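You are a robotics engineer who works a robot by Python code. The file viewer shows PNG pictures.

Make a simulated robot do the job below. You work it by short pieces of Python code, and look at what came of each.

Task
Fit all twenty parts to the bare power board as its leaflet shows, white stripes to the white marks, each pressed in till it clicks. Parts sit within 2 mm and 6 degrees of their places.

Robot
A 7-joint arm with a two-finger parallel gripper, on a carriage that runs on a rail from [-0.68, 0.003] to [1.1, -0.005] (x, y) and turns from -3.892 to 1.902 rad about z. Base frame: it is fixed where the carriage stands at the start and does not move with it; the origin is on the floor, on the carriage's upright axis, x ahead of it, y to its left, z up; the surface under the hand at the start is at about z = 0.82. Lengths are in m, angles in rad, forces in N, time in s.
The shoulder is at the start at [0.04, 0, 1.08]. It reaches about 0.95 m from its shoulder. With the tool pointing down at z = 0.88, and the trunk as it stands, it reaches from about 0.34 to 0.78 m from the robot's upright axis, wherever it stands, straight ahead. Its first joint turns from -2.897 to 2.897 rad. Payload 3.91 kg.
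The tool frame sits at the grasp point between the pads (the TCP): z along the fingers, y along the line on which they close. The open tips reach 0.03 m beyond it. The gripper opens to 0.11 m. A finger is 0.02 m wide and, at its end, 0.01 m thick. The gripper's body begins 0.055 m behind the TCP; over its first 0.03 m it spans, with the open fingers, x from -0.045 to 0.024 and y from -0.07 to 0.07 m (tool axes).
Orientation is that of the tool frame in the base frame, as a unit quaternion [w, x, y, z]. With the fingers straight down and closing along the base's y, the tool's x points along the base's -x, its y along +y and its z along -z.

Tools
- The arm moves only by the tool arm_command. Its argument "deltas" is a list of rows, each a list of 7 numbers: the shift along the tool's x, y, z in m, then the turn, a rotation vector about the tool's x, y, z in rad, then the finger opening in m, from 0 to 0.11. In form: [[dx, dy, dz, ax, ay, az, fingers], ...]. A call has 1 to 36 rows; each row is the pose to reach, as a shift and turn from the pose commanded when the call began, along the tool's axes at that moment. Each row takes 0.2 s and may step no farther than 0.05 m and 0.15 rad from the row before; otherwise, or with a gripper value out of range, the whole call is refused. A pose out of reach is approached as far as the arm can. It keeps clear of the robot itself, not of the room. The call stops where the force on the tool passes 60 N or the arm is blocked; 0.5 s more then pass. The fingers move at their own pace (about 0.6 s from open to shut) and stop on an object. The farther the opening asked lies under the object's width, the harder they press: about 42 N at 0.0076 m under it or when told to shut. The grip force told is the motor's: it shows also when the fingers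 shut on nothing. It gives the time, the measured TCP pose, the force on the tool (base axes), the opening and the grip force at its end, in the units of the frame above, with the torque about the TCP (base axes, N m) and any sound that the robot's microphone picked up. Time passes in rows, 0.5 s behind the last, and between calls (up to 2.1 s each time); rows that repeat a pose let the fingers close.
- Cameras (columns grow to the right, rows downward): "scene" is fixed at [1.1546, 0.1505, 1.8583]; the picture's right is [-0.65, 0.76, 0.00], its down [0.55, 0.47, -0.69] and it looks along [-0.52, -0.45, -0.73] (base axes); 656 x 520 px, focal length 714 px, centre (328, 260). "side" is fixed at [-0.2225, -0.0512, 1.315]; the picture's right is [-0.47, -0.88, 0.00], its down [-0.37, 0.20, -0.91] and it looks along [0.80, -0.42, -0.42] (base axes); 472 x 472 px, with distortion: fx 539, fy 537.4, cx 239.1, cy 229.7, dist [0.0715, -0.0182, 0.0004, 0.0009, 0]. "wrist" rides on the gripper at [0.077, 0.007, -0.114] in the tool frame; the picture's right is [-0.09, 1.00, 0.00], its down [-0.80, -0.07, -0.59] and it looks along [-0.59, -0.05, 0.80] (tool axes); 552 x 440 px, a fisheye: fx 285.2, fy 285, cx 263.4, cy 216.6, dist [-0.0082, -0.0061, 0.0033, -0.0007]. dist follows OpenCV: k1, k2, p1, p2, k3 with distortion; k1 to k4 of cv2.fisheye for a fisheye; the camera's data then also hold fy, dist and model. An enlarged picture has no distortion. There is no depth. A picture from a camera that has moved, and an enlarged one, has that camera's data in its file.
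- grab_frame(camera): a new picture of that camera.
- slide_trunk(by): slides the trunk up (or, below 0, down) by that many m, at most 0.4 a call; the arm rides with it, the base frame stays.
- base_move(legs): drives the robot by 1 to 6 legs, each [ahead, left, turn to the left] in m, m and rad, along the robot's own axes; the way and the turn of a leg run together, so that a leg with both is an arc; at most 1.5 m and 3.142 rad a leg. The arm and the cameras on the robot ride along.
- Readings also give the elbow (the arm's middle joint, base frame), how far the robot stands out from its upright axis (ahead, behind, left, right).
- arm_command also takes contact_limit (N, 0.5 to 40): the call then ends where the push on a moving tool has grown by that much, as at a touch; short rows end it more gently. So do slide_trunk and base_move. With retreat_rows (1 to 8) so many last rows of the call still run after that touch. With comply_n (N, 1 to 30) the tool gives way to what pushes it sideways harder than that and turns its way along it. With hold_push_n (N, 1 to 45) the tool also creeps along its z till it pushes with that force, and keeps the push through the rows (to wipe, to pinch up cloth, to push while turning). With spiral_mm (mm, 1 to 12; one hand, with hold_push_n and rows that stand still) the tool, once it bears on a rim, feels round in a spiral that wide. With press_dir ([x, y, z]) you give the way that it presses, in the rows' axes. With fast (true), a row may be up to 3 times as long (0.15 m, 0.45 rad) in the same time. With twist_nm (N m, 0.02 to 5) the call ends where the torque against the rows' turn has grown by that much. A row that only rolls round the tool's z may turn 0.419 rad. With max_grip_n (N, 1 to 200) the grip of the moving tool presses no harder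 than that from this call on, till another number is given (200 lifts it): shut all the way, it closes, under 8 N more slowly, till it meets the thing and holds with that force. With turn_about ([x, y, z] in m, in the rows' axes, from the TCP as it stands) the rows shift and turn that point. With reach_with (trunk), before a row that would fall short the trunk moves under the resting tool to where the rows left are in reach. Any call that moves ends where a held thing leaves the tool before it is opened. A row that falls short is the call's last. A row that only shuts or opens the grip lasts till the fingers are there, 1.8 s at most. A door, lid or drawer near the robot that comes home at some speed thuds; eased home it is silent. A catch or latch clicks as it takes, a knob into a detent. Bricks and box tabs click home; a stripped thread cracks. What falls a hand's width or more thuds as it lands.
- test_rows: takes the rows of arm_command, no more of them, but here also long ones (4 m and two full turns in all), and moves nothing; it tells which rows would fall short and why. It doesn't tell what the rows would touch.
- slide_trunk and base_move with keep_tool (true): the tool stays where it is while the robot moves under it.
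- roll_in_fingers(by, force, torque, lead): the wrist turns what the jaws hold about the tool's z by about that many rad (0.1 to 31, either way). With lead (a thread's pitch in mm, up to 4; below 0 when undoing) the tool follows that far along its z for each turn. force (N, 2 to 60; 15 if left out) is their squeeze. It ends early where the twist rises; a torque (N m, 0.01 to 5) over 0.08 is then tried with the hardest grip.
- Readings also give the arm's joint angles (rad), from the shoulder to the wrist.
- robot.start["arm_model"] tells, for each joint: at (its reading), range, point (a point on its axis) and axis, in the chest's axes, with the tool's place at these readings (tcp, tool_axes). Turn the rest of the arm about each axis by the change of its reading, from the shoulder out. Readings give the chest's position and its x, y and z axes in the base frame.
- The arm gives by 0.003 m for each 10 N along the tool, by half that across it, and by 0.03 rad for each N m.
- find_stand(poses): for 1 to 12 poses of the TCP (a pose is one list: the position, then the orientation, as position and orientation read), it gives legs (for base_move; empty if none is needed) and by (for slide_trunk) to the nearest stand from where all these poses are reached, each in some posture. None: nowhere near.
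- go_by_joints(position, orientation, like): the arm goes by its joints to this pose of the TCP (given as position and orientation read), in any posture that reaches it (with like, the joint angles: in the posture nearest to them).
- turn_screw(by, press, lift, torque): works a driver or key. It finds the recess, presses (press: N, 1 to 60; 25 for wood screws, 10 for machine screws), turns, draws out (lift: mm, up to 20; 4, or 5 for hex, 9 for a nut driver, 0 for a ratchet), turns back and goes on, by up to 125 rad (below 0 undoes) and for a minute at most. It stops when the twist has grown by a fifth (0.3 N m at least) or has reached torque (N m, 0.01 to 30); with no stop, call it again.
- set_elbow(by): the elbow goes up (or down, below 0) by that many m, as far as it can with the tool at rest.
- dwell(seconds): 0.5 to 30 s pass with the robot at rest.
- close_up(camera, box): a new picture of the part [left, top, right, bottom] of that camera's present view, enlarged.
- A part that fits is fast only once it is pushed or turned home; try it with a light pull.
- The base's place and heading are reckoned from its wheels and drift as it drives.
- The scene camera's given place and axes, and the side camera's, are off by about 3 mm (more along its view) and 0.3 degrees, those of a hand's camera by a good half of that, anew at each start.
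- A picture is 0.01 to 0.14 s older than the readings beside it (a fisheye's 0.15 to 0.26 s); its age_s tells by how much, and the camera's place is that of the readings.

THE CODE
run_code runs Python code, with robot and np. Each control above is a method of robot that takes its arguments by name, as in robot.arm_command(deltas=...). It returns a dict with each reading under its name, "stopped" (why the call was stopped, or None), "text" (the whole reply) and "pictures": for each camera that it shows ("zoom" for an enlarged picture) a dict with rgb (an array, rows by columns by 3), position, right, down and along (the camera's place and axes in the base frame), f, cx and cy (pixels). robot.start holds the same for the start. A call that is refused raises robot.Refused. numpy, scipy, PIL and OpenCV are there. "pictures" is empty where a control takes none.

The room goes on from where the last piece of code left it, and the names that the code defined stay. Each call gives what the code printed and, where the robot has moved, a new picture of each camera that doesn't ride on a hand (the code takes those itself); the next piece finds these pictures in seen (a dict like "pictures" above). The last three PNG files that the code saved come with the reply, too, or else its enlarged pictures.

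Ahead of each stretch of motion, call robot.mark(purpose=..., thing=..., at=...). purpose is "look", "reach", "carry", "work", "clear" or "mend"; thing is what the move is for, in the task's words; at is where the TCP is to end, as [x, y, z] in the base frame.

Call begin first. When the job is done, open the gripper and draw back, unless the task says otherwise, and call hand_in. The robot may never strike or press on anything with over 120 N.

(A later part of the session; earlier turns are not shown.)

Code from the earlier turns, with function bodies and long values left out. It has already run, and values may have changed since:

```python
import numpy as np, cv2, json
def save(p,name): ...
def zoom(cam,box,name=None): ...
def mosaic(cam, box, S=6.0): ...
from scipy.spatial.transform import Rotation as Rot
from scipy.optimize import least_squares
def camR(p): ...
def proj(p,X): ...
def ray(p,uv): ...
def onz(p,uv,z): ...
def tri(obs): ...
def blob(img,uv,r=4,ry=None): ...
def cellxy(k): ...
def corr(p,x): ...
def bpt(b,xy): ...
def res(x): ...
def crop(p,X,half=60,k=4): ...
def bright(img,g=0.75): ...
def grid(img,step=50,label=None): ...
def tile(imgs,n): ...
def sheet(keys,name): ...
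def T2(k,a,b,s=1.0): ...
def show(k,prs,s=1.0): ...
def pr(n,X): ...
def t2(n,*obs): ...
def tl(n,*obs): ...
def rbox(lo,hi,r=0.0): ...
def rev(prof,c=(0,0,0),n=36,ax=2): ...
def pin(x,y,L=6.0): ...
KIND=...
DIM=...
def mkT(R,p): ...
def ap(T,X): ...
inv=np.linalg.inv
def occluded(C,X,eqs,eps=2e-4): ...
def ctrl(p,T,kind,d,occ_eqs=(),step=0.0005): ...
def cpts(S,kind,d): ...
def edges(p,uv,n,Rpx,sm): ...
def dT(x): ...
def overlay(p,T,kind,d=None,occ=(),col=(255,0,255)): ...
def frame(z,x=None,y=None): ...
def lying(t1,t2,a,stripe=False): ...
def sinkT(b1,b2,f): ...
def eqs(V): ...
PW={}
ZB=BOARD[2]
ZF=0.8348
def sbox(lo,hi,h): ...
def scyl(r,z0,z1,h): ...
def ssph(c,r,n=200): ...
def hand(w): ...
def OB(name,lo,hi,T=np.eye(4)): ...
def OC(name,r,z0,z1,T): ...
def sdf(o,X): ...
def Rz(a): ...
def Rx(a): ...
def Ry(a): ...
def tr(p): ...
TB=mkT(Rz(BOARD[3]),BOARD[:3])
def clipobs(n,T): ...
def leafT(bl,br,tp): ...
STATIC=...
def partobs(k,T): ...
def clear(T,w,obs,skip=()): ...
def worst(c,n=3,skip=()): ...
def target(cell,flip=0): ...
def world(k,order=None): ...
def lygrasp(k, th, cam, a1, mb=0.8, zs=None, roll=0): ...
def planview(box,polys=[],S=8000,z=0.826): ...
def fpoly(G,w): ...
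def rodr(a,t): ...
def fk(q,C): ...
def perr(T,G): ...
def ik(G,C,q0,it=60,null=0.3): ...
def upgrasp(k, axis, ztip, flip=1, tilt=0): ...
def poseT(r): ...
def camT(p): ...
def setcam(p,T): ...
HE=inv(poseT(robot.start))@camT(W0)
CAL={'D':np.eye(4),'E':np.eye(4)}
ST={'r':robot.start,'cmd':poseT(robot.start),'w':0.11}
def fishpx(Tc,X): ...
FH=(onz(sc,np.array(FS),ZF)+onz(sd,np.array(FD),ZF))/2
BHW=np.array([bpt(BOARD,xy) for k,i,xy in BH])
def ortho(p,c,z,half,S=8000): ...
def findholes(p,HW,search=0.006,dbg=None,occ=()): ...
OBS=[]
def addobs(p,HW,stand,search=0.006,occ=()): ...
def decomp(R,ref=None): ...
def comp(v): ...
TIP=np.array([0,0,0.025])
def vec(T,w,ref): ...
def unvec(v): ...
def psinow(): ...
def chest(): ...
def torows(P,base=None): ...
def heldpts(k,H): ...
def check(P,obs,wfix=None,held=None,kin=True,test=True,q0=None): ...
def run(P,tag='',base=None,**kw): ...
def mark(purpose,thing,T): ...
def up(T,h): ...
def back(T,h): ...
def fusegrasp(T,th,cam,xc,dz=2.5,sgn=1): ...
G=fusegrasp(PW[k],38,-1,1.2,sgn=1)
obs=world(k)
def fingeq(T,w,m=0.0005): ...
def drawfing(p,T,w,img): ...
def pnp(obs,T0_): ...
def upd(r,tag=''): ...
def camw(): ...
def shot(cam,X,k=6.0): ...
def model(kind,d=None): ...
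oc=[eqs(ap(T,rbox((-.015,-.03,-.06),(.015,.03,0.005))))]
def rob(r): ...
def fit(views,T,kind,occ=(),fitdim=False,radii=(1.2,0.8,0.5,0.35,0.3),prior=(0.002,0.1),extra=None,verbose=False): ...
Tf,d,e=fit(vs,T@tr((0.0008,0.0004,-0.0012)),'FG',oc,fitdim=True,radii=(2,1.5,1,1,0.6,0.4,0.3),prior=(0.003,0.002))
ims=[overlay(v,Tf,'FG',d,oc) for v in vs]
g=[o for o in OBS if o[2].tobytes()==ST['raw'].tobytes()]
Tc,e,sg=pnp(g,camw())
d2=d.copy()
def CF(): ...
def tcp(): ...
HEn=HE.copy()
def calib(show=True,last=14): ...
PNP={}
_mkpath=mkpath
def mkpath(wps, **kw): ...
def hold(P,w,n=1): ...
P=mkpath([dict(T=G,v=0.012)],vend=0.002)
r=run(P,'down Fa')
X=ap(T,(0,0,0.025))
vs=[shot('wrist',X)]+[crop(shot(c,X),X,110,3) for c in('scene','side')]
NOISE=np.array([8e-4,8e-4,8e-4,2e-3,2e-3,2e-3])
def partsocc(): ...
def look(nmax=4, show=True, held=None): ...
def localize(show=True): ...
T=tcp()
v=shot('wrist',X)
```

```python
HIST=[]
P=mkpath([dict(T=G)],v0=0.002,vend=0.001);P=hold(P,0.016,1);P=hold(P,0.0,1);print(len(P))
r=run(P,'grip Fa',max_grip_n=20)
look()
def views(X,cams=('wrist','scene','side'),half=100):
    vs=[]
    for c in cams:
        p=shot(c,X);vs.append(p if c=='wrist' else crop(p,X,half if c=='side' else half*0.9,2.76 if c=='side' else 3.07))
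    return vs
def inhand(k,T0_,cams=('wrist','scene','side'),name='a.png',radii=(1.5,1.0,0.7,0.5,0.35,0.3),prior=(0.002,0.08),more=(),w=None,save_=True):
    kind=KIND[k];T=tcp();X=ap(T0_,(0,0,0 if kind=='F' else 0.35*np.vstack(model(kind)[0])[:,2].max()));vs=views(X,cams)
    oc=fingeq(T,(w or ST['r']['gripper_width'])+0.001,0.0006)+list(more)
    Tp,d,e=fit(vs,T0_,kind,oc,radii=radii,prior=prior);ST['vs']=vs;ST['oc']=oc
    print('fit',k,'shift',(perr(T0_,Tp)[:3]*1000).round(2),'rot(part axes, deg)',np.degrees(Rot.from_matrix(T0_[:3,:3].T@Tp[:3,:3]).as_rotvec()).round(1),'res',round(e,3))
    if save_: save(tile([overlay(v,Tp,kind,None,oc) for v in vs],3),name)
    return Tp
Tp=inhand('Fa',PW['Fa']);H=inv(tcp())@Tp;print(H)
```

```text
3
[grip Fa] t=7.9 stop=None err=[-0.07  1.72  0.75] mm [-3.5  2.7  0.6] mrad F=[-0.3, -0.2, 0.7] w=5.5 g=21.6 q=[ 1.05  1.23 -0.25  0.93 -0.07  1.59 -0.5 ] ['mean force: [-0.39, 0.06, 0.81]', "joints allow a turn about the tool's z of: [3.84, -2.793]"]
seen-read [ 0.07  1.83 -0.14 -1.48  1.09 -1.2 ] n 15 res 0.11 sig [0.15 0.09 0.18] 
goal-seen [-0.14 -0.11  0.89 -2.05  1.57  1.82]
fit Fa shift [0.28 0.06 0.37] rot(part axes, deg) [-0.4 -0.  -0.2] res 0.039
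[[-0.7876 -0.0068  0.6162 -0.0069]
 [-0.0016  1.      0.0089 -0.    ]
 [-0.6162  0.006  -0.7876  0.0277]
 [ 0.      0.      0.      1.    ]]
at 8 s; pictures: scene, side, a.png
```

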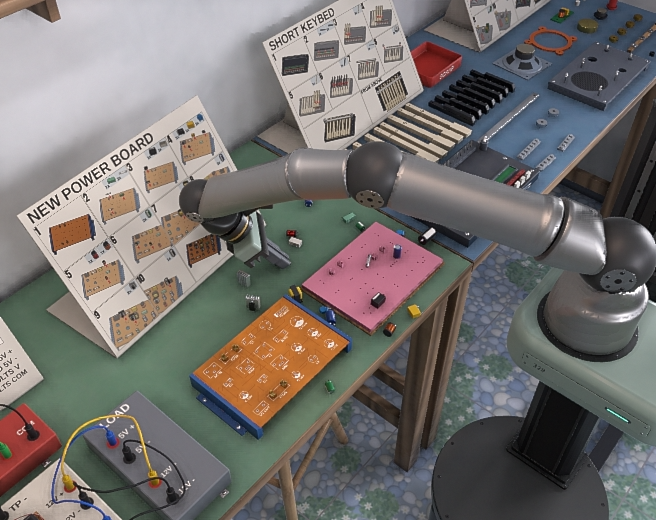

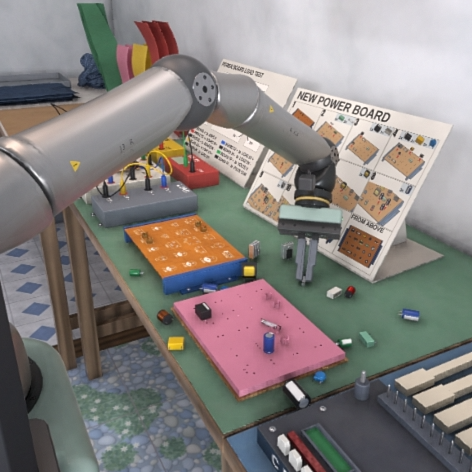

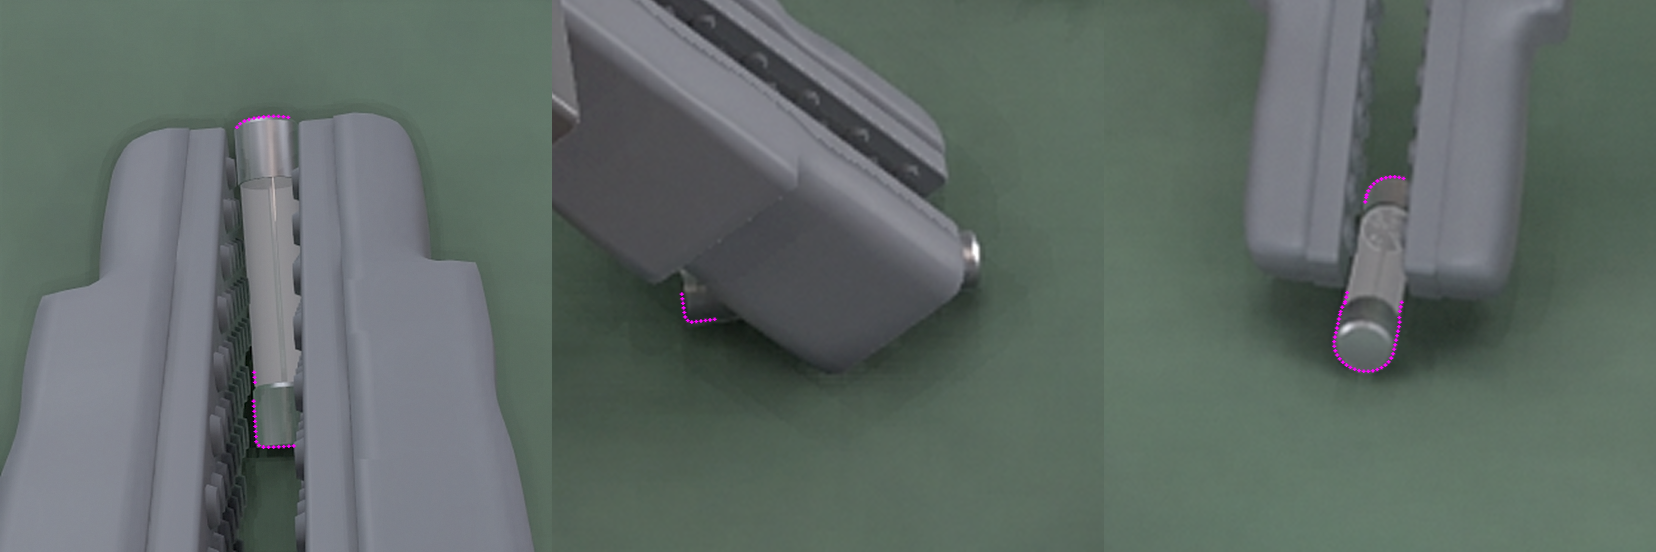

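```python
def carry(k,H,cell,flip=0,hover=0.011,lift=0.06,over=0.045,dpsi=0,go=True,mid=(),obs=None,liftdir=None,name=None):
    Gp=target(cell,flip)@inv(H);T=tcp();psi=decomp(Gp[:3,:3],psinow()+dpsi)[2]
    L_=up(T,lift) if liftdir is None else tr(np.array(liftdir)*lift)@T
    wps=[dict(T=L_,r=lift*0.6)]+list(mid)+[dict(T=up(Gp,over+hover),psi=psi,r=over*0.8),dict(T=up(Gp,hover),v=0.016)]
    P=mkpath(wps,vend=0.0015);P=hold(P,P[-1,6],1)
    check(P,obs or world(k),wfix=ST['r']['gripper_width'],held=(k,H));return P,Gp
P,Gp=carry('Fa',H,'F1')
```

```text
14 rows; held-clip:5.1@12 clip:9.3@12 table:10.6@0 held-table:11.2@0 board:14.3@12 held-board:15.0@12 Sa*:27.0@0
  ik err 0.0 margin 0.35 joint/row (np.int64(6), 9) [ 0.64  1.19 -0.11  0.86 -0.31  1.62 -0.65]
  test: every row is in reach
at 8 s; pictures: scene, side
```

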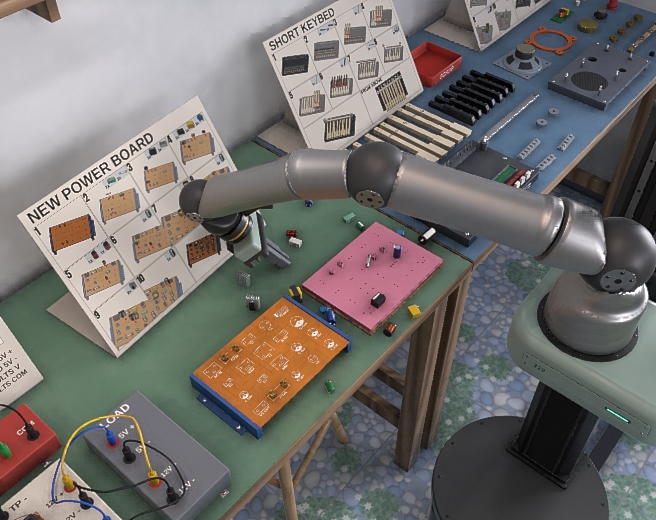

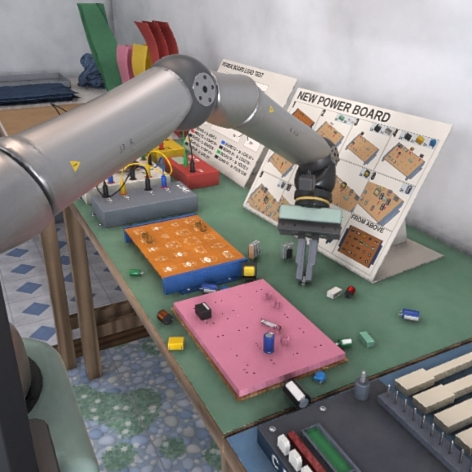

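```python
mark('carry','fuse',Gp)
r=run(P,'carry Fa');PW['Fa']=None
def partsocc():
    return [eqs(ap(T,v)) for k,T in PW.items() if T is not None for v in model(KIND[k])[0][:model(KIND[k])[2]]]
def fingeq(T,w,m=0.0005):
    return [eqs(ap(T,rbox((-.01-m,s*(w/2+0.0003),-0.06),(.01+m,s*(w/2+.011+m),0.03+m)))) for s in(-1,1)]+[eqs(ap(T,rbox((-.011,s*(w/2+0.0003),-0.06),(.011,s*(w/2+.016+m),0.002)))) for s in(-1,1)]+[eqs(ap(T,rbox((-.025,-.06,-.11),(.025,.06,-.053)))),eqs(ap(T,rbox((-.047,-.018,-.102),(-.023,.018,-.059))))]
look(held=('Fa',H));calib()
look(held=('Fa',H),nmax=0)
Tp=inhand('Fa',tcp()@H);H=inv(tcp())@Tp
def rel(Tp,cell,flip=0):
    D=inv(target(cell,flip))@Tp;print('part in place frame: mm',(D[:3,3]*1000).round(2),'deg',np.degrees(Rot.from_matrix(D[:3,:3]).as_rotvec()).round(1));return D
rel(Tp,'F1')
```

```text
[carry Fa] t=10.8 stop=None err=[ 0.9  -2.03 -0.58] mm [-3.7  4.   0.1] mrad F=[-0.7, -0.8, -0.6] w=5.5 g=21.3 q=[ 0.63  1.19 -0.15  0.86 -0.27  1.61 -0.67] ["joints allow a turn about the tool's z of: [4.014, -2.443]"]
seen-read [ 0.89  1.15  1.62 -1.51 -0.15  0.39] n 29 res 0.22 sig [0.13 0.06 0.13] 
goal-seen [ 0.01 -3.18 -2.2  -2.19  4.2  -0.34]
E [ 0.35  1.74  0.74 -3.12 -1.42 -0.64] D [-2.74  1.79  1.71 -0.28 -0.39 -1.33] rms 0.66
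    [-0.09 -0.05 -0.1   0.7  -1.21 -0.04]
    [-0.39  0.07 -1.3  -1.19  0.22 -0.54]
    [ 0.31 -0.64  0.19  2.4  -1.09  1.43]
    [-1.64 -1.38  0.39 -1.91 -0.09 -0.85]
    [ 0.22  1.37 -0.38 -0.7   0.38 -1.26]
    [ 0.9   0.27  1.36 -0.36 -0.18  0.62]
seen-read [ 0.9   0.29  1.29 -0.18  0.15  0.62] n 29 res 0.23 sig [0.13 0.06 0.13] 
goal-seen [ 0.   -3.18 -2.24 -3.77  3.95 -1.69]
fit Fa shift [-0.24 -0.17 -1.23] rot(part axes, deg) [ 0.  -1.7  0.4] res 0.053
part in place frame: mm [-0.15  3.08 11.96] deg [ 0.2 -2.   0.5]
at 11 s; pictures: scene, side, a.png
```

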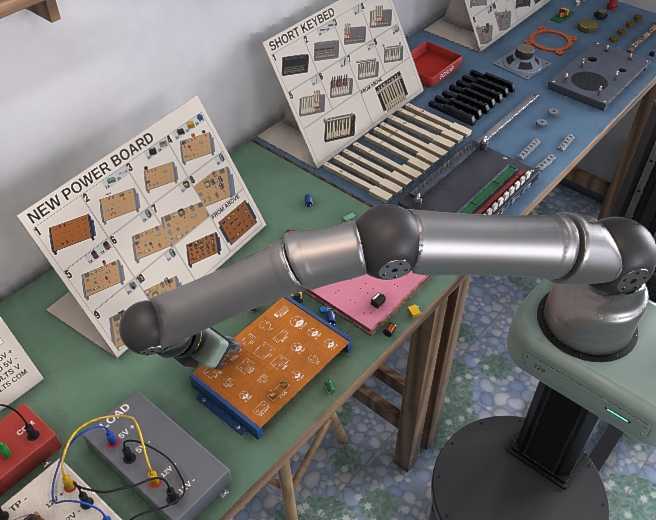

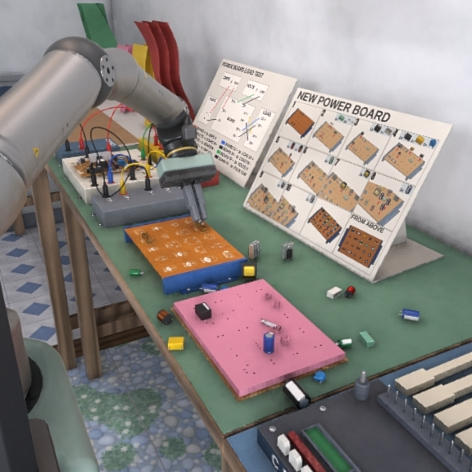

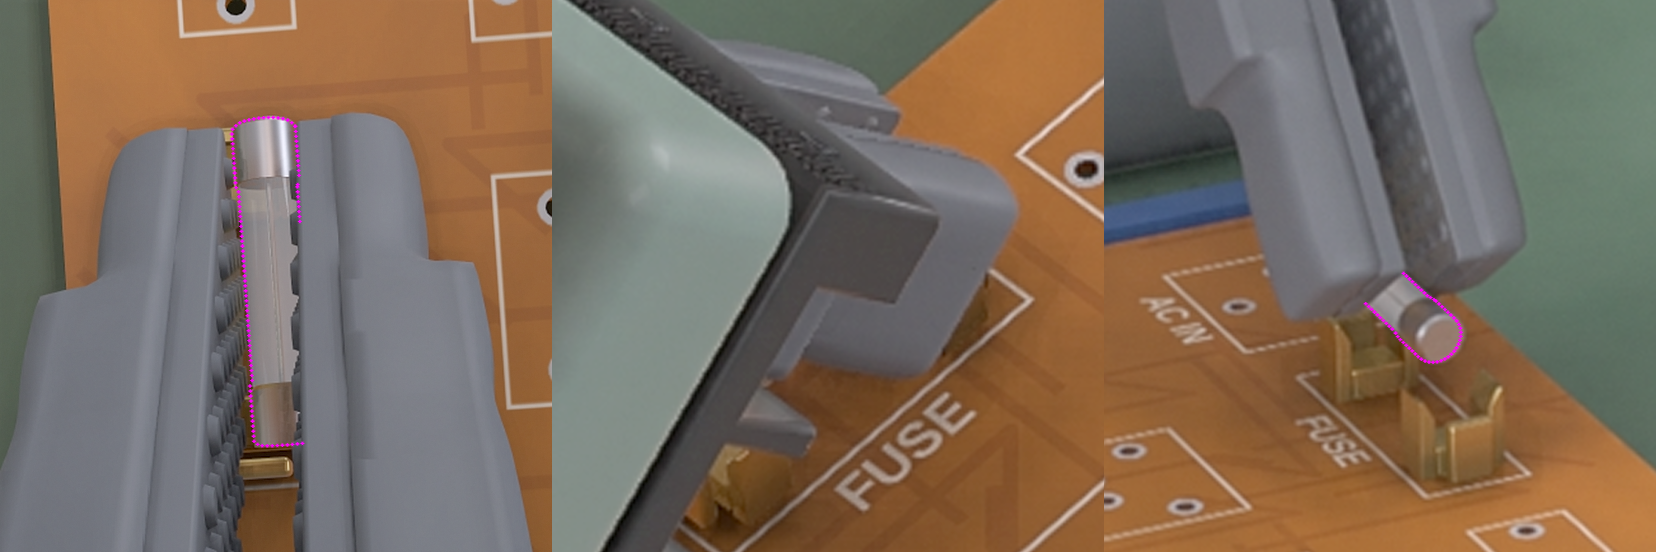

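```python
r=upd(robot.dwell(seconds=0.5),'dwell');print(r['time'],r['ft_force'],r['joint angles'])
look(held=('Fa',H))
Tp=inhand('Fa',tcp()@H);H=inv(tcp())@Tp;rel(Tp,'F1');print(H)
```

```text
11.3 [-0.4, 0.9, 0.1] [0.627, 1.187, -0.15, 0.864, -0.272, 1.614, -0.67]
seen-read [ 0.21 -0.03 -0.34 -0.91 -0.19  0.44] n 29 res 0.28 sig [0.13 0.06 0.13] 
goal-seen [ 0.67 -2.78 -1.01 -2.45  5.12 -1.19]
fit Fa shift [0.26 0.06 1.42] rot(part axes, deg) [ 0.7  0.8 -0.1] res 0.036
part in place frame: mm [-0.53  2.72 12.13] deg [ 0.9 -1.2  0.4]
[[-0.7777  0.0061  0.6286 -0.0068]
 [ 0.0045  1.     -0.0041 -0.0001]
 [-0.6286 -0.0003 -0.7777  0.0275]
 [ 0.      0.      0.      1.    ]]
at 11 s; pictures: scene, side, a.png
```

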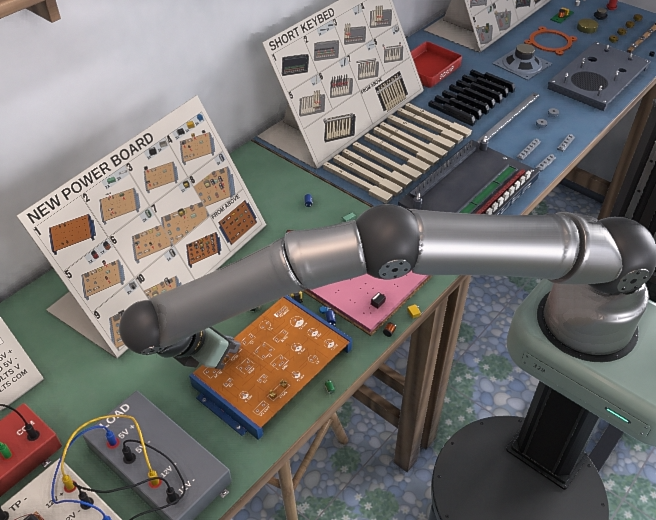

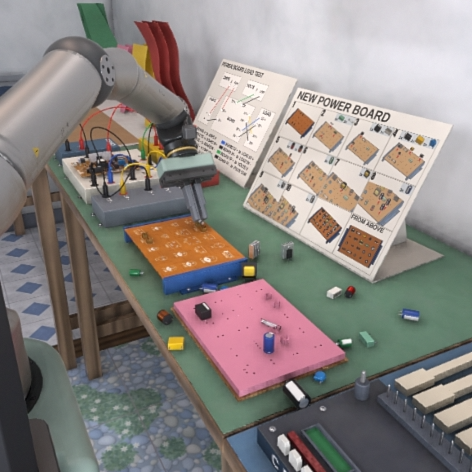

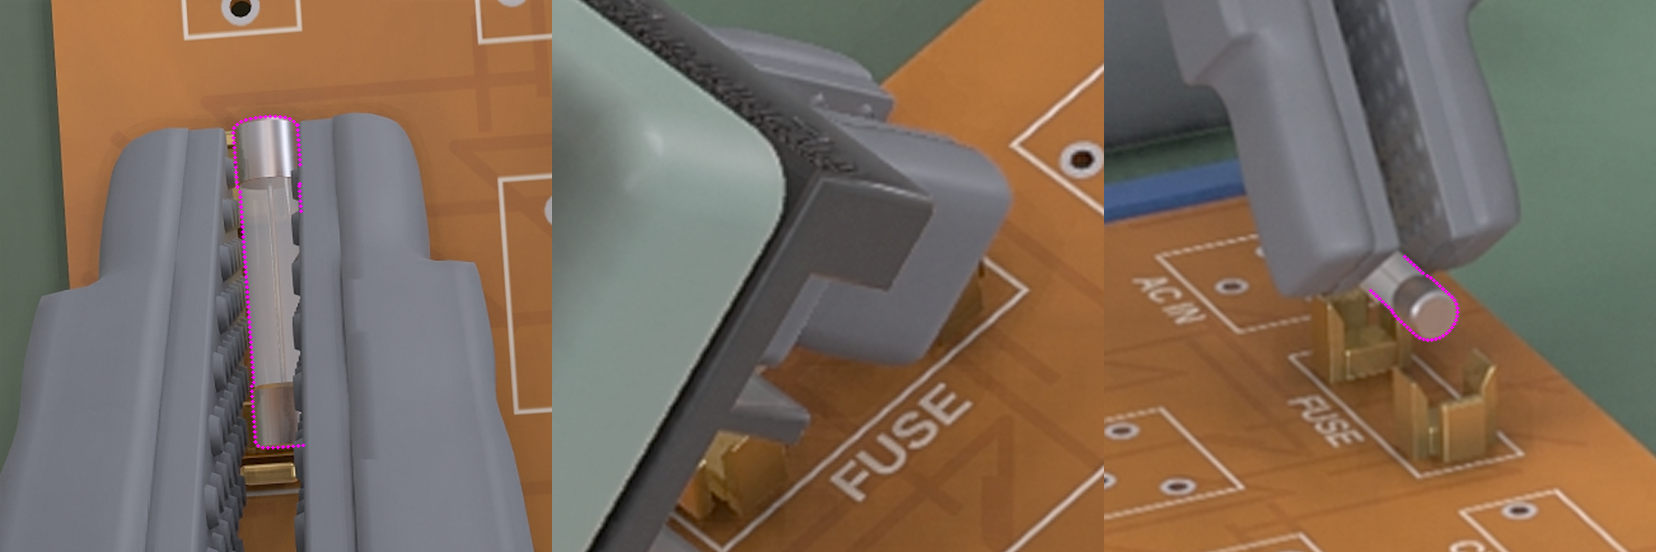

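```python
ST['acc']=np.eye(4);TR=[]
def run(P,tag='',base=None,quiet=False,**kw):
    P=np.array(P);chunks=np.array_split(P,int(np.ceil(len(P)/36)));b0=tcp() if base is None else base
    for j,c in enumerate(chunks):
        b=b0 if j==0 else unvec(chunks[j-1][-1])
        r=upd(robot.arm_command(deltas=torows(c,b),**kw),tag);ST['w']=float(c[-1][6]);ST['goal']=unvec(c[-1]);ST['acc']=ST['acc']@inv(b)@ST['goal']
        if r['stopped']: ST['acc']=np.eye(4);TR.clear();break
    extra=[l for l in r['text'].split('\n') if l.split(':')[0] not in('time','position','orientation','ft_force','moment','gripper_width','grasp_force','joint angles','elbow','trunk travel left (down, up)','robot x, y, heading','stands out','chest position','chest axes') and not l.startswith('joints allow')]
    print('[%s] n=%d t=%.1f stop=%s F=%s M=%s w=%.1f g=%.1f q=%s'%(tag,len(P),r['time'],r['stopped'],r['ft_force'],r['moment'],r['gripper_width']*1000,r['grasp_force'],np.round(r['joint angles'],2)),extra)
    return r
def rec(tag):
    TR.append((tag,tcp(),ST['acc'].copy(),np.array(ST['r']['joint angles'])))
rec('hover Fa')
Hs=H.copy()
Gp=target('F1')@inv(H)
P=mkpath([dict(T=up(Gp,0.008),r=0.002,v=0.004),dict(T=up(Gp,0.0047),v=0.002)],v0=0.002,vend=0.001);P=hold(P,0,2)
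r=run(P,'lower Fa')
look(held=('Fa',H));rec('low Fa')
Tp=inhand('Fa',tcp()@H);rel(Tp,'F1')
```

```text
[lower Fa] n=6 t=12.6 stop=None F=[-0.4, 0.0, 1.2] M=[0.02, 0.0, -0.01] w=5.5 g=21.5 q=[ 0.62  1.22 -0.16  0.84 -0.28  1.62 -0.66] ['mean force: [-0.22, 0.02, 0.47]']
seen-read [-0.05  1.01 -1.09 -1.52 -1.96  0.4 ] n 30 res 0.2 sig [0.11 0.06 0.12] 
goal-seen [ 0.31 -0.14  0.02  1.25  0.2  -7.63]
fit Fa shift [-0.01 -0.02 -0.11] rot(part axes, deg) [-0.1  0.5 -0. ] res 0.042
part in place frame: mm [-0.32 -0.01  4.57] deg [-0.2  0.5  0.4]
at 13 s; pictures: scene, side, a.png
```

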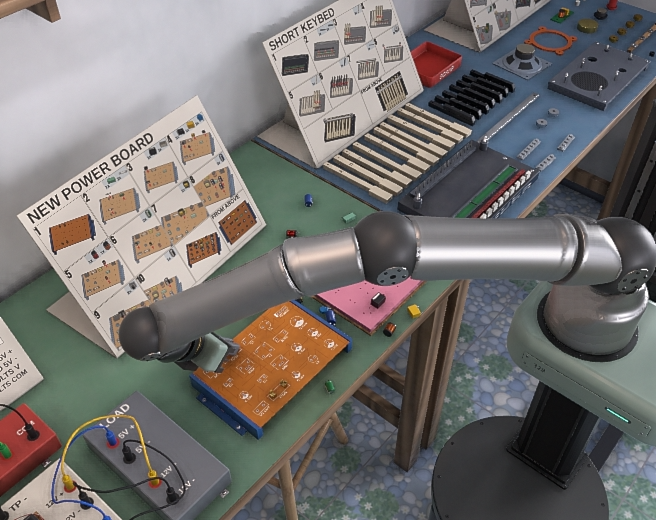

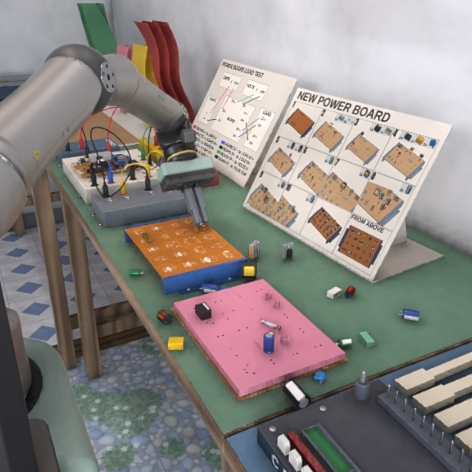

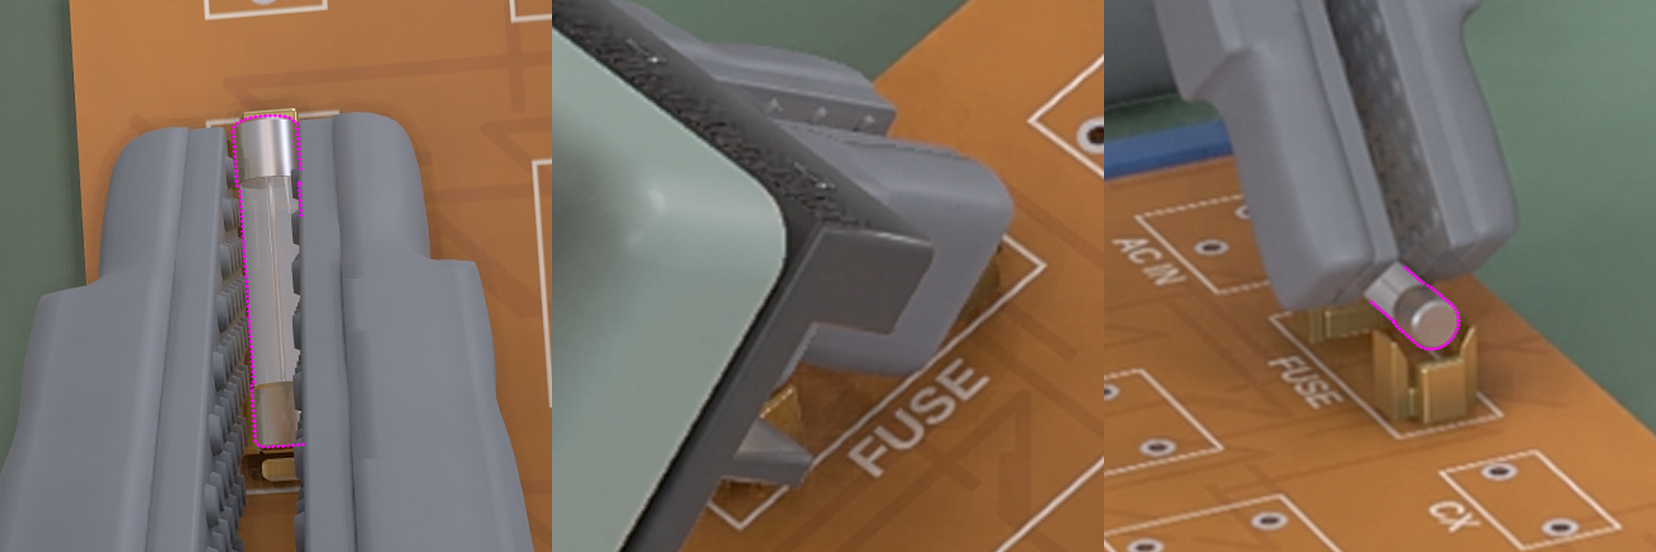

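```python
def overdrive(T,F):
    # command pose that gives a straight downward push F at pose T
    z=T[:3,2];f=np.array([0,0,-F]);return tr(0.00015*f+0.00015*z*(z@f))@T
T=tcp();Gp=tr(target('F1')[:3,3]-Tp[:3,3])@T
mark('work','fuse',Gp)
P=mkpath([dict(T=up(Gp,0.004),r=0.0005,v=0.002),dict(T=Gp,r=0.0005,v=0.002),dict(T=overdrive(Gp,12),v=0.0015)],v0=0.002,vend=0.001);P=hold(P,0,2)
r=run(P,'press Fa');print(r['text'])
look(held=('Fa',H))
Tp=inhand('Fa',tcp()@H);rel(Tp,'F1')
```

```text
[press Fa] n=7 t=14.1 stop=None F=[2.7, 0.4, 8.0] M=[0.01, 0.01, -0.03] w=5.5 g=20.9 q=[ 0.62  1.22 -0.16  0.84 -0.28  1.61 -0.66] ['mean force: [3.51, 0.81, 8.46]', 'heard: snap']
time: 14.1
position: [0.7125, -0.4516, 0.883]
orientation: [-0.333, 0.001, 0.943, -0.002]
ft_force: [2.7, 0.4, 8.0]
mean force: [3.51, 0.81, 8.46]
moment: [0.01, 0.01, -0.03]
gripper_width: 0.0055
grasp_force: 20.9
joint angles: [0.621, 1.222, -0.161, 0.838, -0.281, 1.614, -0.656]
elbow: [0.5925, -0.2256, 1.1745]
joints allow a turn about the tool's z of: [4.014, -2.618]
trunk travel left (down, up): [-0.525, 0.065]
robot x, y, heading: [0.2566, 0.0062, -0.01]
stands out: [1.052, 1.148, 0.236, 0.503]
chest position: [0.2576, -0.0025, 1.0803]
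chest axes: [[1.0, -0.0058, 0.0001], [0.0058, 1.0, -0.0004], [-0.0001, 0.0004, 1.0]]
heard: snap
seen-read [-2.72  0.57 -0.17 -1.   -1.34 -1.86] n 30 res 0.26 sig [0.11 0.05 0.12] 
goal-seen [-0.35 -0.04 -2.75  0.87  2.65  0.87]
fit Fa shift [-0.02 -0.02 -0.02] rot(part axes, deg) [ 0.5  0.1 -0. ] res 0.036
part in place frame: mm [-0.46  0.03 -0.08] deg [ 0.4 -0.   0.4]
at 14 s; pictures: scene, side, a.png
```

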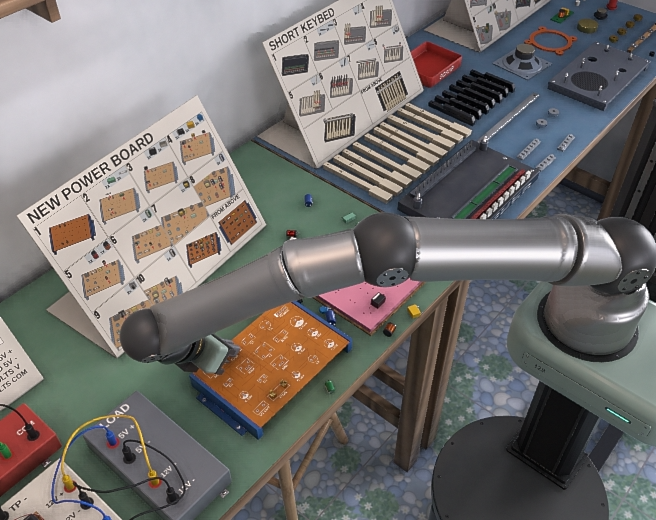

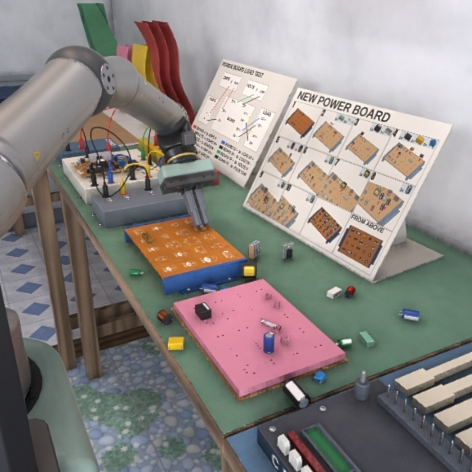

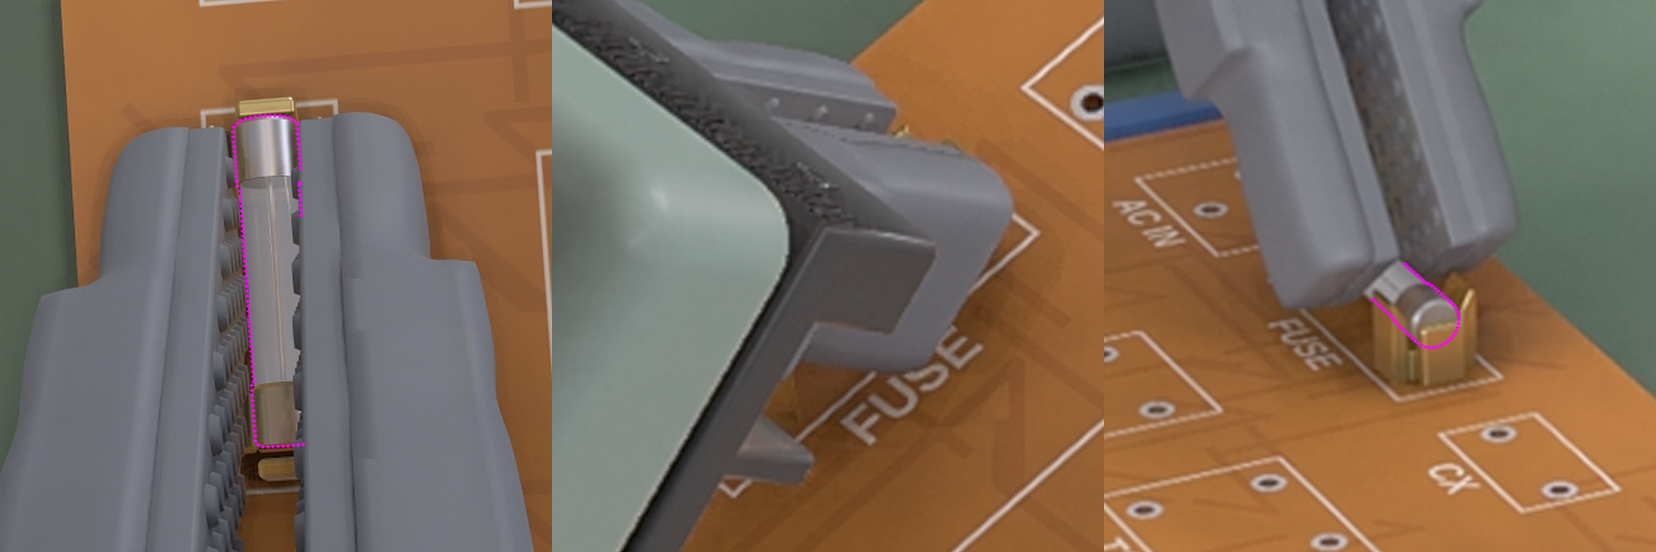

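```python
def line(A,B,n,w,holdn=0):
    psi=psinow();a=vec(A,w,psi);b=vec(B,w,psi);P=np.array([a+(b-a)*t for t in np.arange(1,n+1)/n]);return hold(P,w,holdn) if holdn else P
Tseat=tcp();cmd=ST['goal']
r=run(line(cmd,up(Gp,0.0007),2,0,3),'pull Fa',base=cmd)
look(held=('Fa',H));print('rise',(tcp()[:3,3]-Tseat[:3,3])*1000)
```

```text
[pull Fa] n=5 t=15.2 stop=None F=[2.3, -2.2, -0.4] M=[-0.09, -0.06, 0.02] w=5.5 g=21.3 q=[ 0.62  1.22 -0.16  0.84 -0.28  1.61 -0.65] ['mean force: [1.66, -2.21, 0.08]']
seen-read [ 0.11 -0.21 -2.43 -1.53 -1.64  0.47] n 30 res 0.23 sig [0.11 0.05 0.12] 
goal-seen [ 0.55 -0.13  0.8   2.46  3.41  0.37]
rise [-0.0229  0.0958  0.0419]
at 15 s; pictures: scene, side, 208_zoom.png, 209_zoom.png, 210_zoom.png
```

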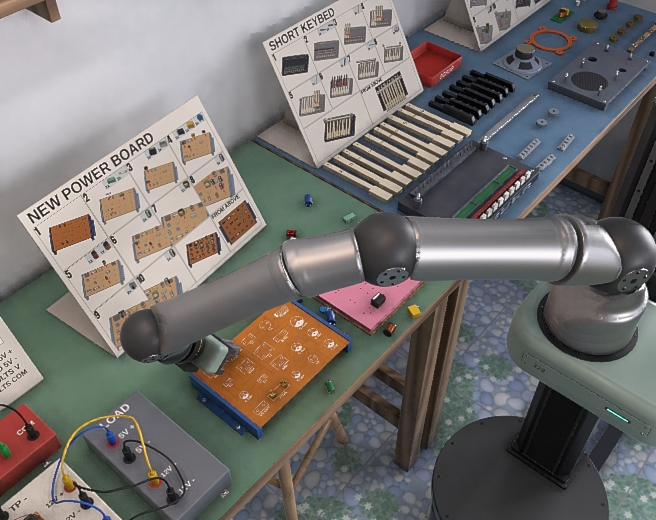

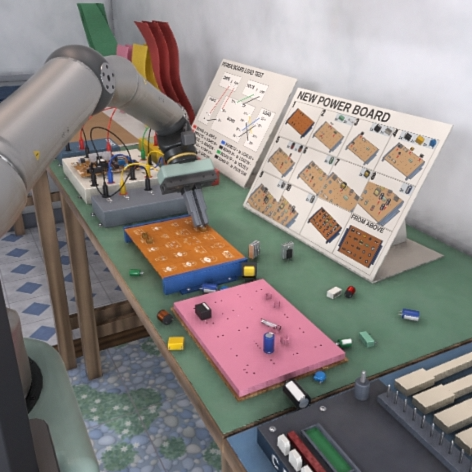

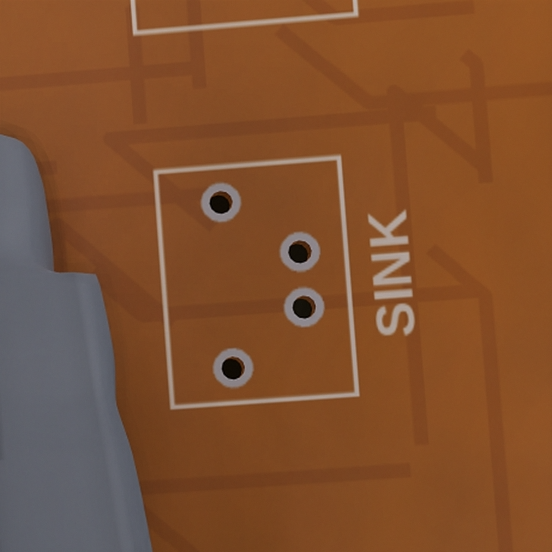

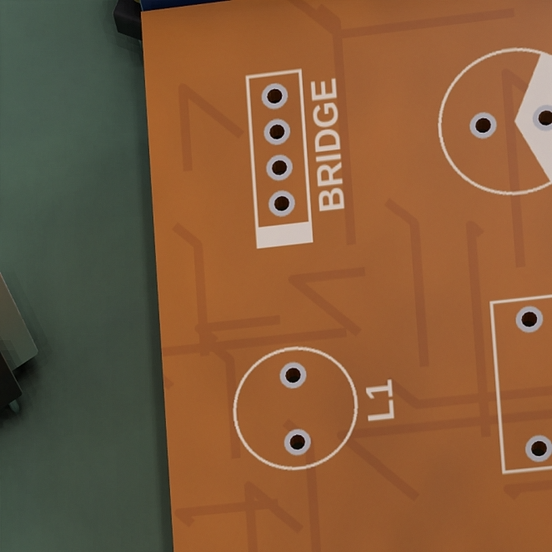

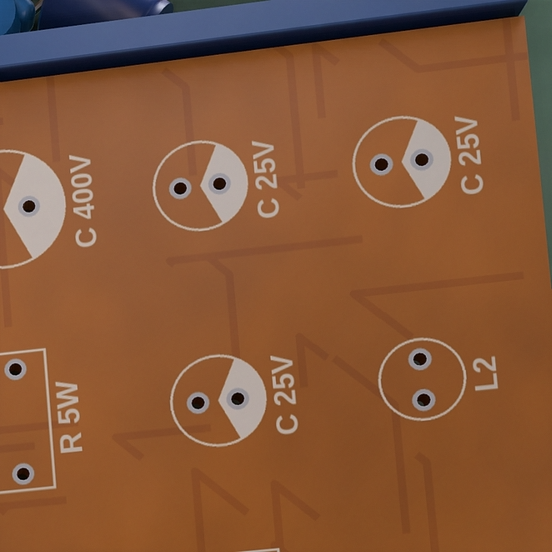

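```python
cmd=ST['goal']
r=run(line(cmd,up(Gp,0.0019),1,0,3),'pull Fa',base=cmd)
look(held=('Fa',H));print('rise',(tcp()[:3,3]-Tseat[:3,3])*1000)
PW['Fa']=target('F1');DONE=['Fa']
CLIPS=[o for k in('F1','F2') for o in clipobs('clip',TB@tr(np.r_[cellxy(k),0]))]+[o for c in[(0.4133,-0.4496),(0.3274,-0.4112)] for o in clipobs('fclip',mkT(Rz(-0.005),(c[0],c[1],ZF)))]
def world(*skip): return STATIC+CLIPS+[o for k,T in PW.items() if T is not None and k not in skip for o in partobs(k,T)]
obs=world('Fb')
for th in(30,34,38):
    for dz in(2.3,1.6):
        s='th%d dz%.1f'%(th,dz)
        for xc in(-1,0,1,2):
            G=fusegrasp(PW['Fb'],th,1,xc,dz=dz,sgn=-1);Hh=inv(G)@PW['Fb']
            s+=' | %d %s %s'%(xc,worst(clear(G,0.012,obs),1,('table','foam','foambase'))[0],worst(clear(target('F2')@inv(Hh),0.0064,obs),1,('board',))[0])
        print(s)
save(ST['full'],'a.png')
```

```text
[pull Fa] n=4 t=16.1 stop=None F=[1.3, -2.4, -1.8] M=[-0.08, -0.11, 0.01] w=5.5 g=21.7 q=[ 0.62  1.22 -0.16  0.85 -0.28  1.61 -0.65] ['mean force: [1.78, -2.43, -2.22]']
seen-read [ 0.1  -0.27 -2.42 -1.6  -1.85  0.47] n 30 res 0.21 sig [0.11 0.05 0.12] 
goal-seen [ 0.59 -0.13  1.9   2.12  4.84  0.09]
rise [-0.0649  0.0913  0.1378]
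th30 dz2.3 | -1 fclip:3.2 clip:0.1 | 0 fclip:2.4 clip:0.1 | 1 fclip:1.5 clip:0.8 | 2 fclip:0.7 clip:1.0
th30 dz1.6 | -1 fclip:3.6 clip:0.2 | 0 fclip:2.6 clip:0.8 | 1 fclip:1.8 clip:1.2 | 2 fclip:1.1 clip:1.7
th34 dz2.3 | -1 fclip:2.3 clip:0.6 | 0 fclip:1.7 clip:0.9 | 1 fclip:0.7 clip:1.5 | 2 fclip:0.2 clip:1.9
th34 dz1.6 | -1 fclip:2.8 clip:0.8 | 0 fclip:1.8 clip:1.5 | 1 fclip:1.1 clip:2.0 | 2 fclip:0.7 clip:2.6
th38 dz2.3 | -1 fclip:1.4 clip:1.1 | 0 fclip:1.0 clip:1.6 | 1 fclip:0.3 clip:2.3 | 2 fclip:-0.3 clip:2.8
th38 dz1.6 | -1 fclip:1.9 clip:1.5 | 0 fclip:1.1 clip:2.3 | 1 fclip:0.4 clip:2.8 | 2 fclip:0.2 clip:3.2
at 16 s; pictures: scene, side, a.png
```

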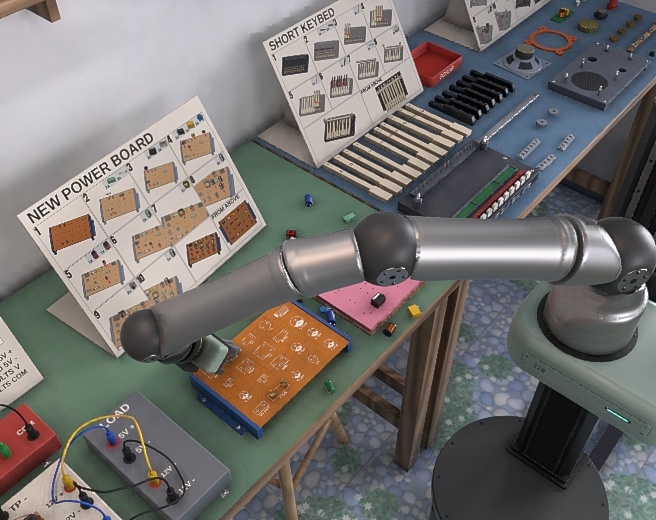

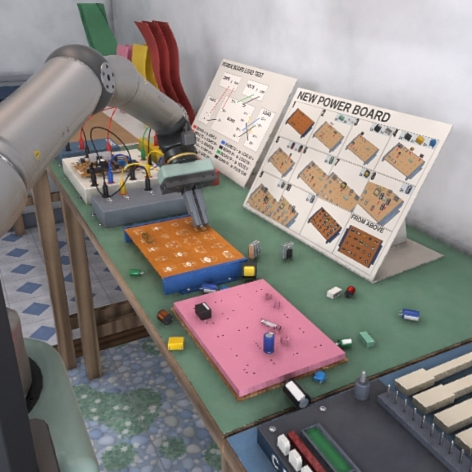

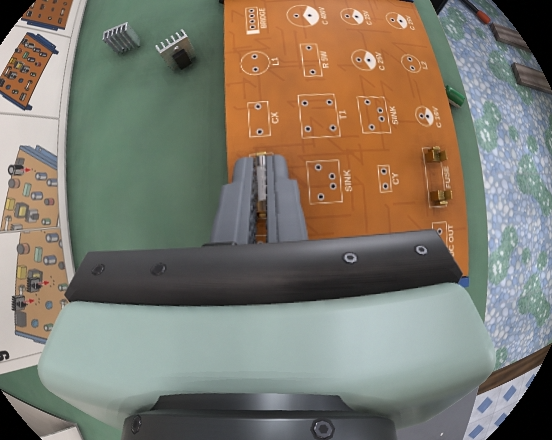

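```python
def plan_release(wopen,rise=0.022,dirn=None):
    cmd=ST['goal'];s=vec(cmd,wopen,psinow());top=up(cmd,rise) if dirn is None else tr(np.array(dirn)*rise)@cmd
    P=np.vstack([s,mkpath([dict(T=top,w=wopen)],start=s,vend=0.014)]);return P,cmd
def plan_reach(G,w,start,hover=0.016,over=0.045,lift=0.035,dpsi=0,mid=(),adir=(0,0,1),psi=None):
    adir=np.array(adir,float);S=unvec(start);psi=decomp(G[:3,:3],start[5]+dpsi if psi is None else psi)[2]
    wps=([dict(T=up(S,lift),r=lift*0.8,w=start[6])] if lift else [])+[dict(m,w=m.get('w',w)) for m in mid]+[dict(T=up(tr(adir*hover)@G,over),psi=psi,w=w,r=over*0.8),dict(T=tr(adir*hover)@G,v=0.016)]
    P=mkpath(wps,start=start,v0=0.012,vend=0.0012);return hold(P,w,2)
G=fusegrasp(PW['Fb'],35,1,0,dz=2.0,sgn=-1)
P1,cmd=plan_release(0.013);P2=plan_reach(G,0.013,P1[-1])
check(np.vstack([P1,P2]),world('Fa'))
mark('clear','fuse',unvec(P1[-1]));run(P1,'release',base=cmd)
mark('reach','fuse',G);r=run(P2,'to Fb',base=ST['goal'])
look();rec('hover Fb')
def showgrasp(k,name='a.png',cams=('wrist','scene','side')):
    T=tcp();X=(ap(T,TIP)+ap(PW[k],(0,0,0.005)))/2;vs=views(X,cams,120)
    save(tile([drawfing(v,T,ST['r']['gripper_width'],overlay(v,PW[k],KIND[k])) for v in vs],3),name)
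showgrasp('Fb')
```

```text
20 rows; clip:2.9@0 board:5.2@0 fclip:10.6@17 Fb:12.2@17 foam:17.3@17 foambase:27.6@17 Bc:28.0@17
  ik err 0.0 margin 0.35 joint/row (np.int64(6), 3) [ 1.96  0.73  0.36  1.96  0.36  0.87 -2.42]
  test: every row is in reach
[release] n=3 t=17.4 stop=None F=[0.3, -0.4, 0.3] M=[0.05, -0.04, 0.02] w=13.5 g=0.0 q=[ 0.62  1.18 -0.16  0.85 -0.28  1.64 -0.67] []
[to Fb] n=17 t=20.9 stop=None F=[-0.1, 0.2, 0.2] M=[0.02, 0.0, 0.0] w=13.5 g=0.0 q=[ 1.96  0.72  0.35  1.96  0.36  0.87 -2.42] ['mean force: [-0.13, 0.37, -0.12]']
seen-read [-0.01 -0.11  0.1  -0.22 -1.63 -1.14] n 17 res 0.43 sig [0.04 0.04 0.09] 
goal-seen [ 1.1  -1.79 -1.37 -0.86 -3.13  1.77]
at 21 s; pictures: scene, side, a.png
```

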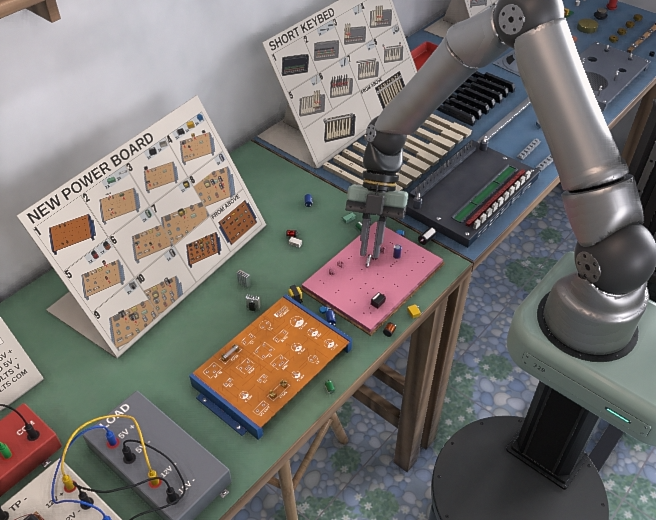

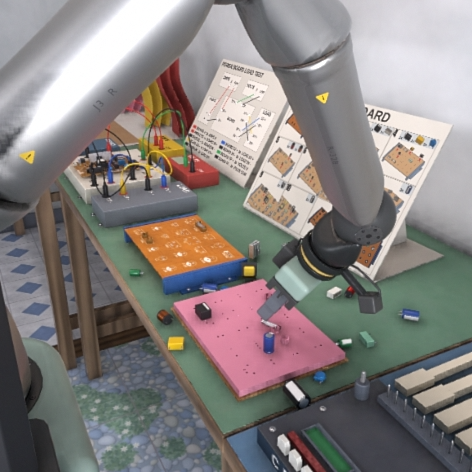

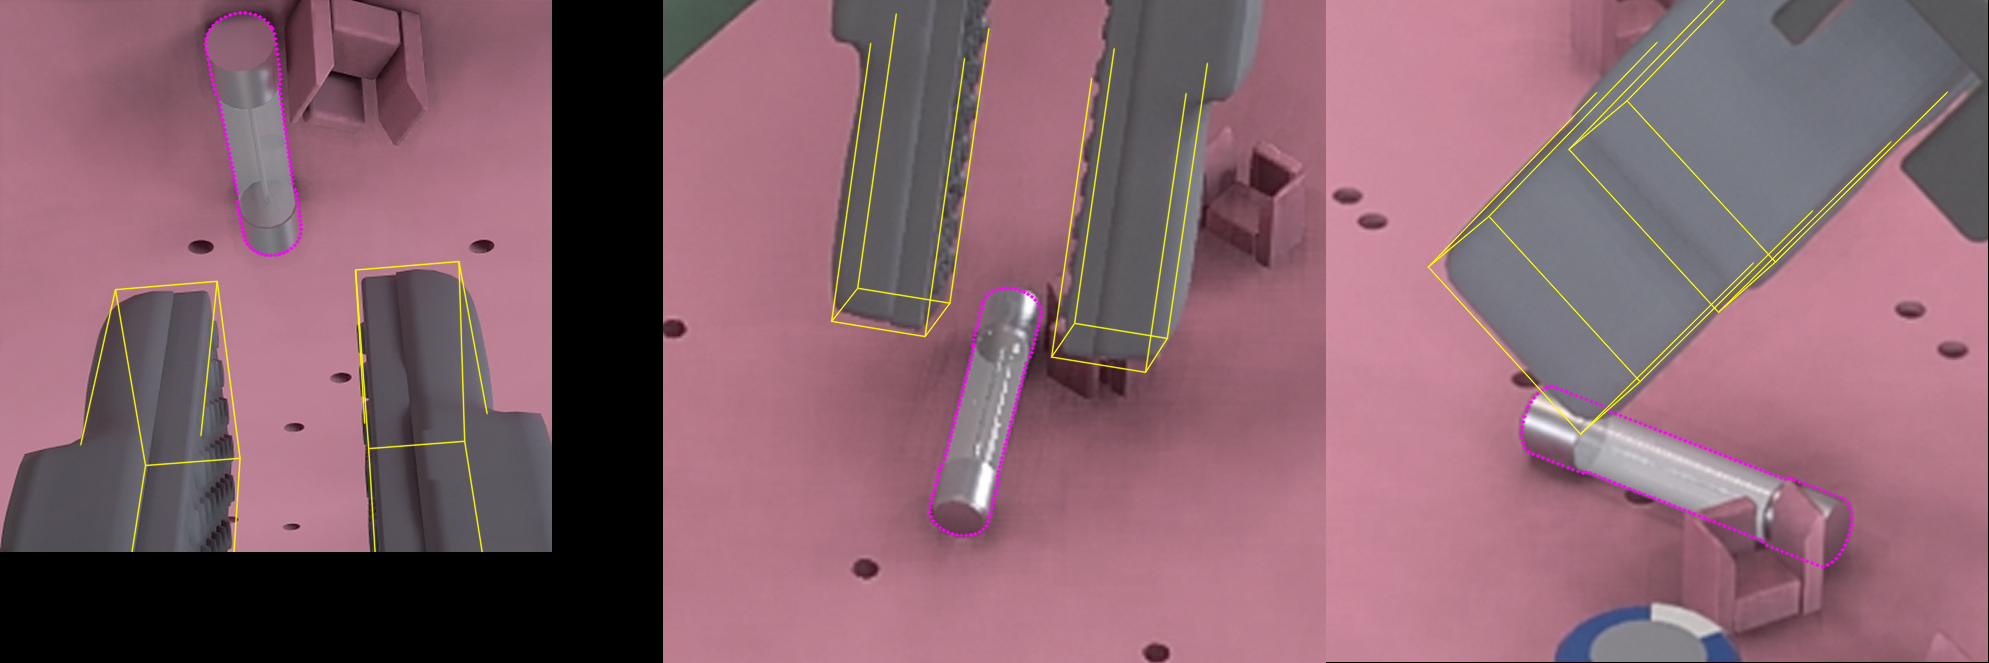

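```python
def grab(k,G,force=20,adir=(0,0,1),near=0.009,chk=True):
    w=ST['w'];P=mkpath([dict(T=tr(np.array(adir)*near)@G,r=0.003,v=0.007),dict(T=G,v=0.004)],v0=0.003,vend=0.001);P=hold(P,w,1)
    if chk: check(P,world(k),kin=False,test=False)
    P=hold(P,0.0,1);r=run(P,'grip '+k,max_grip_n=force);Tk=PW[k];PW[k]=None
    look(held=(k,inv(tcp())@Tk));rec('grip '+k);return Tk
Tk=grab('Fb',G)
Tp=inhand('Fb',Tk);H=inv(tcp())@Tp;print(H)
P,Gp=carry('Fb',H,'F2',obs=world())
```

```text
5 rows; foam:1.3@3 fclip:1.7@3 foambase:11.6@3 table:15.1@3 Bc:23.4@3 keypost*:50.2@3 keybed*:59.0@3
[grip Fb] n=6 t=23.2 stop=None F=[1.0, -0.5, 2.2] M=[-0.01, -0.03, -0.02] w=5.4 g=17.2 q=[ 1.95  0.76  0.35  1.95  0.36  0.84 -2.43] ['mean force: [0.04, -0.03, 0.62]']
seen-read [-0.43 -0.65 -0.68 -0.75  0.74 -0.63] n 17 res 0.55 sig [0.02 0.03 0.1 ] 
goal-seen [-0.76  0.12  0.2   1.26 -4.81  2.01]
fit Fb shift [ 1.23 -0.1  -0.41] rot(part axes, deg) [ 0.4 -1.3 -0.6] res 0.028
[[-0.8348 -0.0098 -0.5505  0.0085]
 [-0.0078  1.     -0.0059 -0.0002]
 [ 0.5505 -0.0006 -0.8348  0.0288]
 [ 0.      0.      0.      1.    ]]
16 rows; held-fclip:3.1@0 held-clip:5.1@14 fclip:8.5@0 clip:10.6@14 held-foam:11.3@0 foam:12.9@0 held-board:15.0@14
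  ik err 0.0 margin 0.41 joint/row (np.int64(4), 8) [ 1.31  0.67  0.54  2.09  0.97  0.16 -1.88]
  test: every row is in reach
at 23 s; pictures: scene, side, a.png
```

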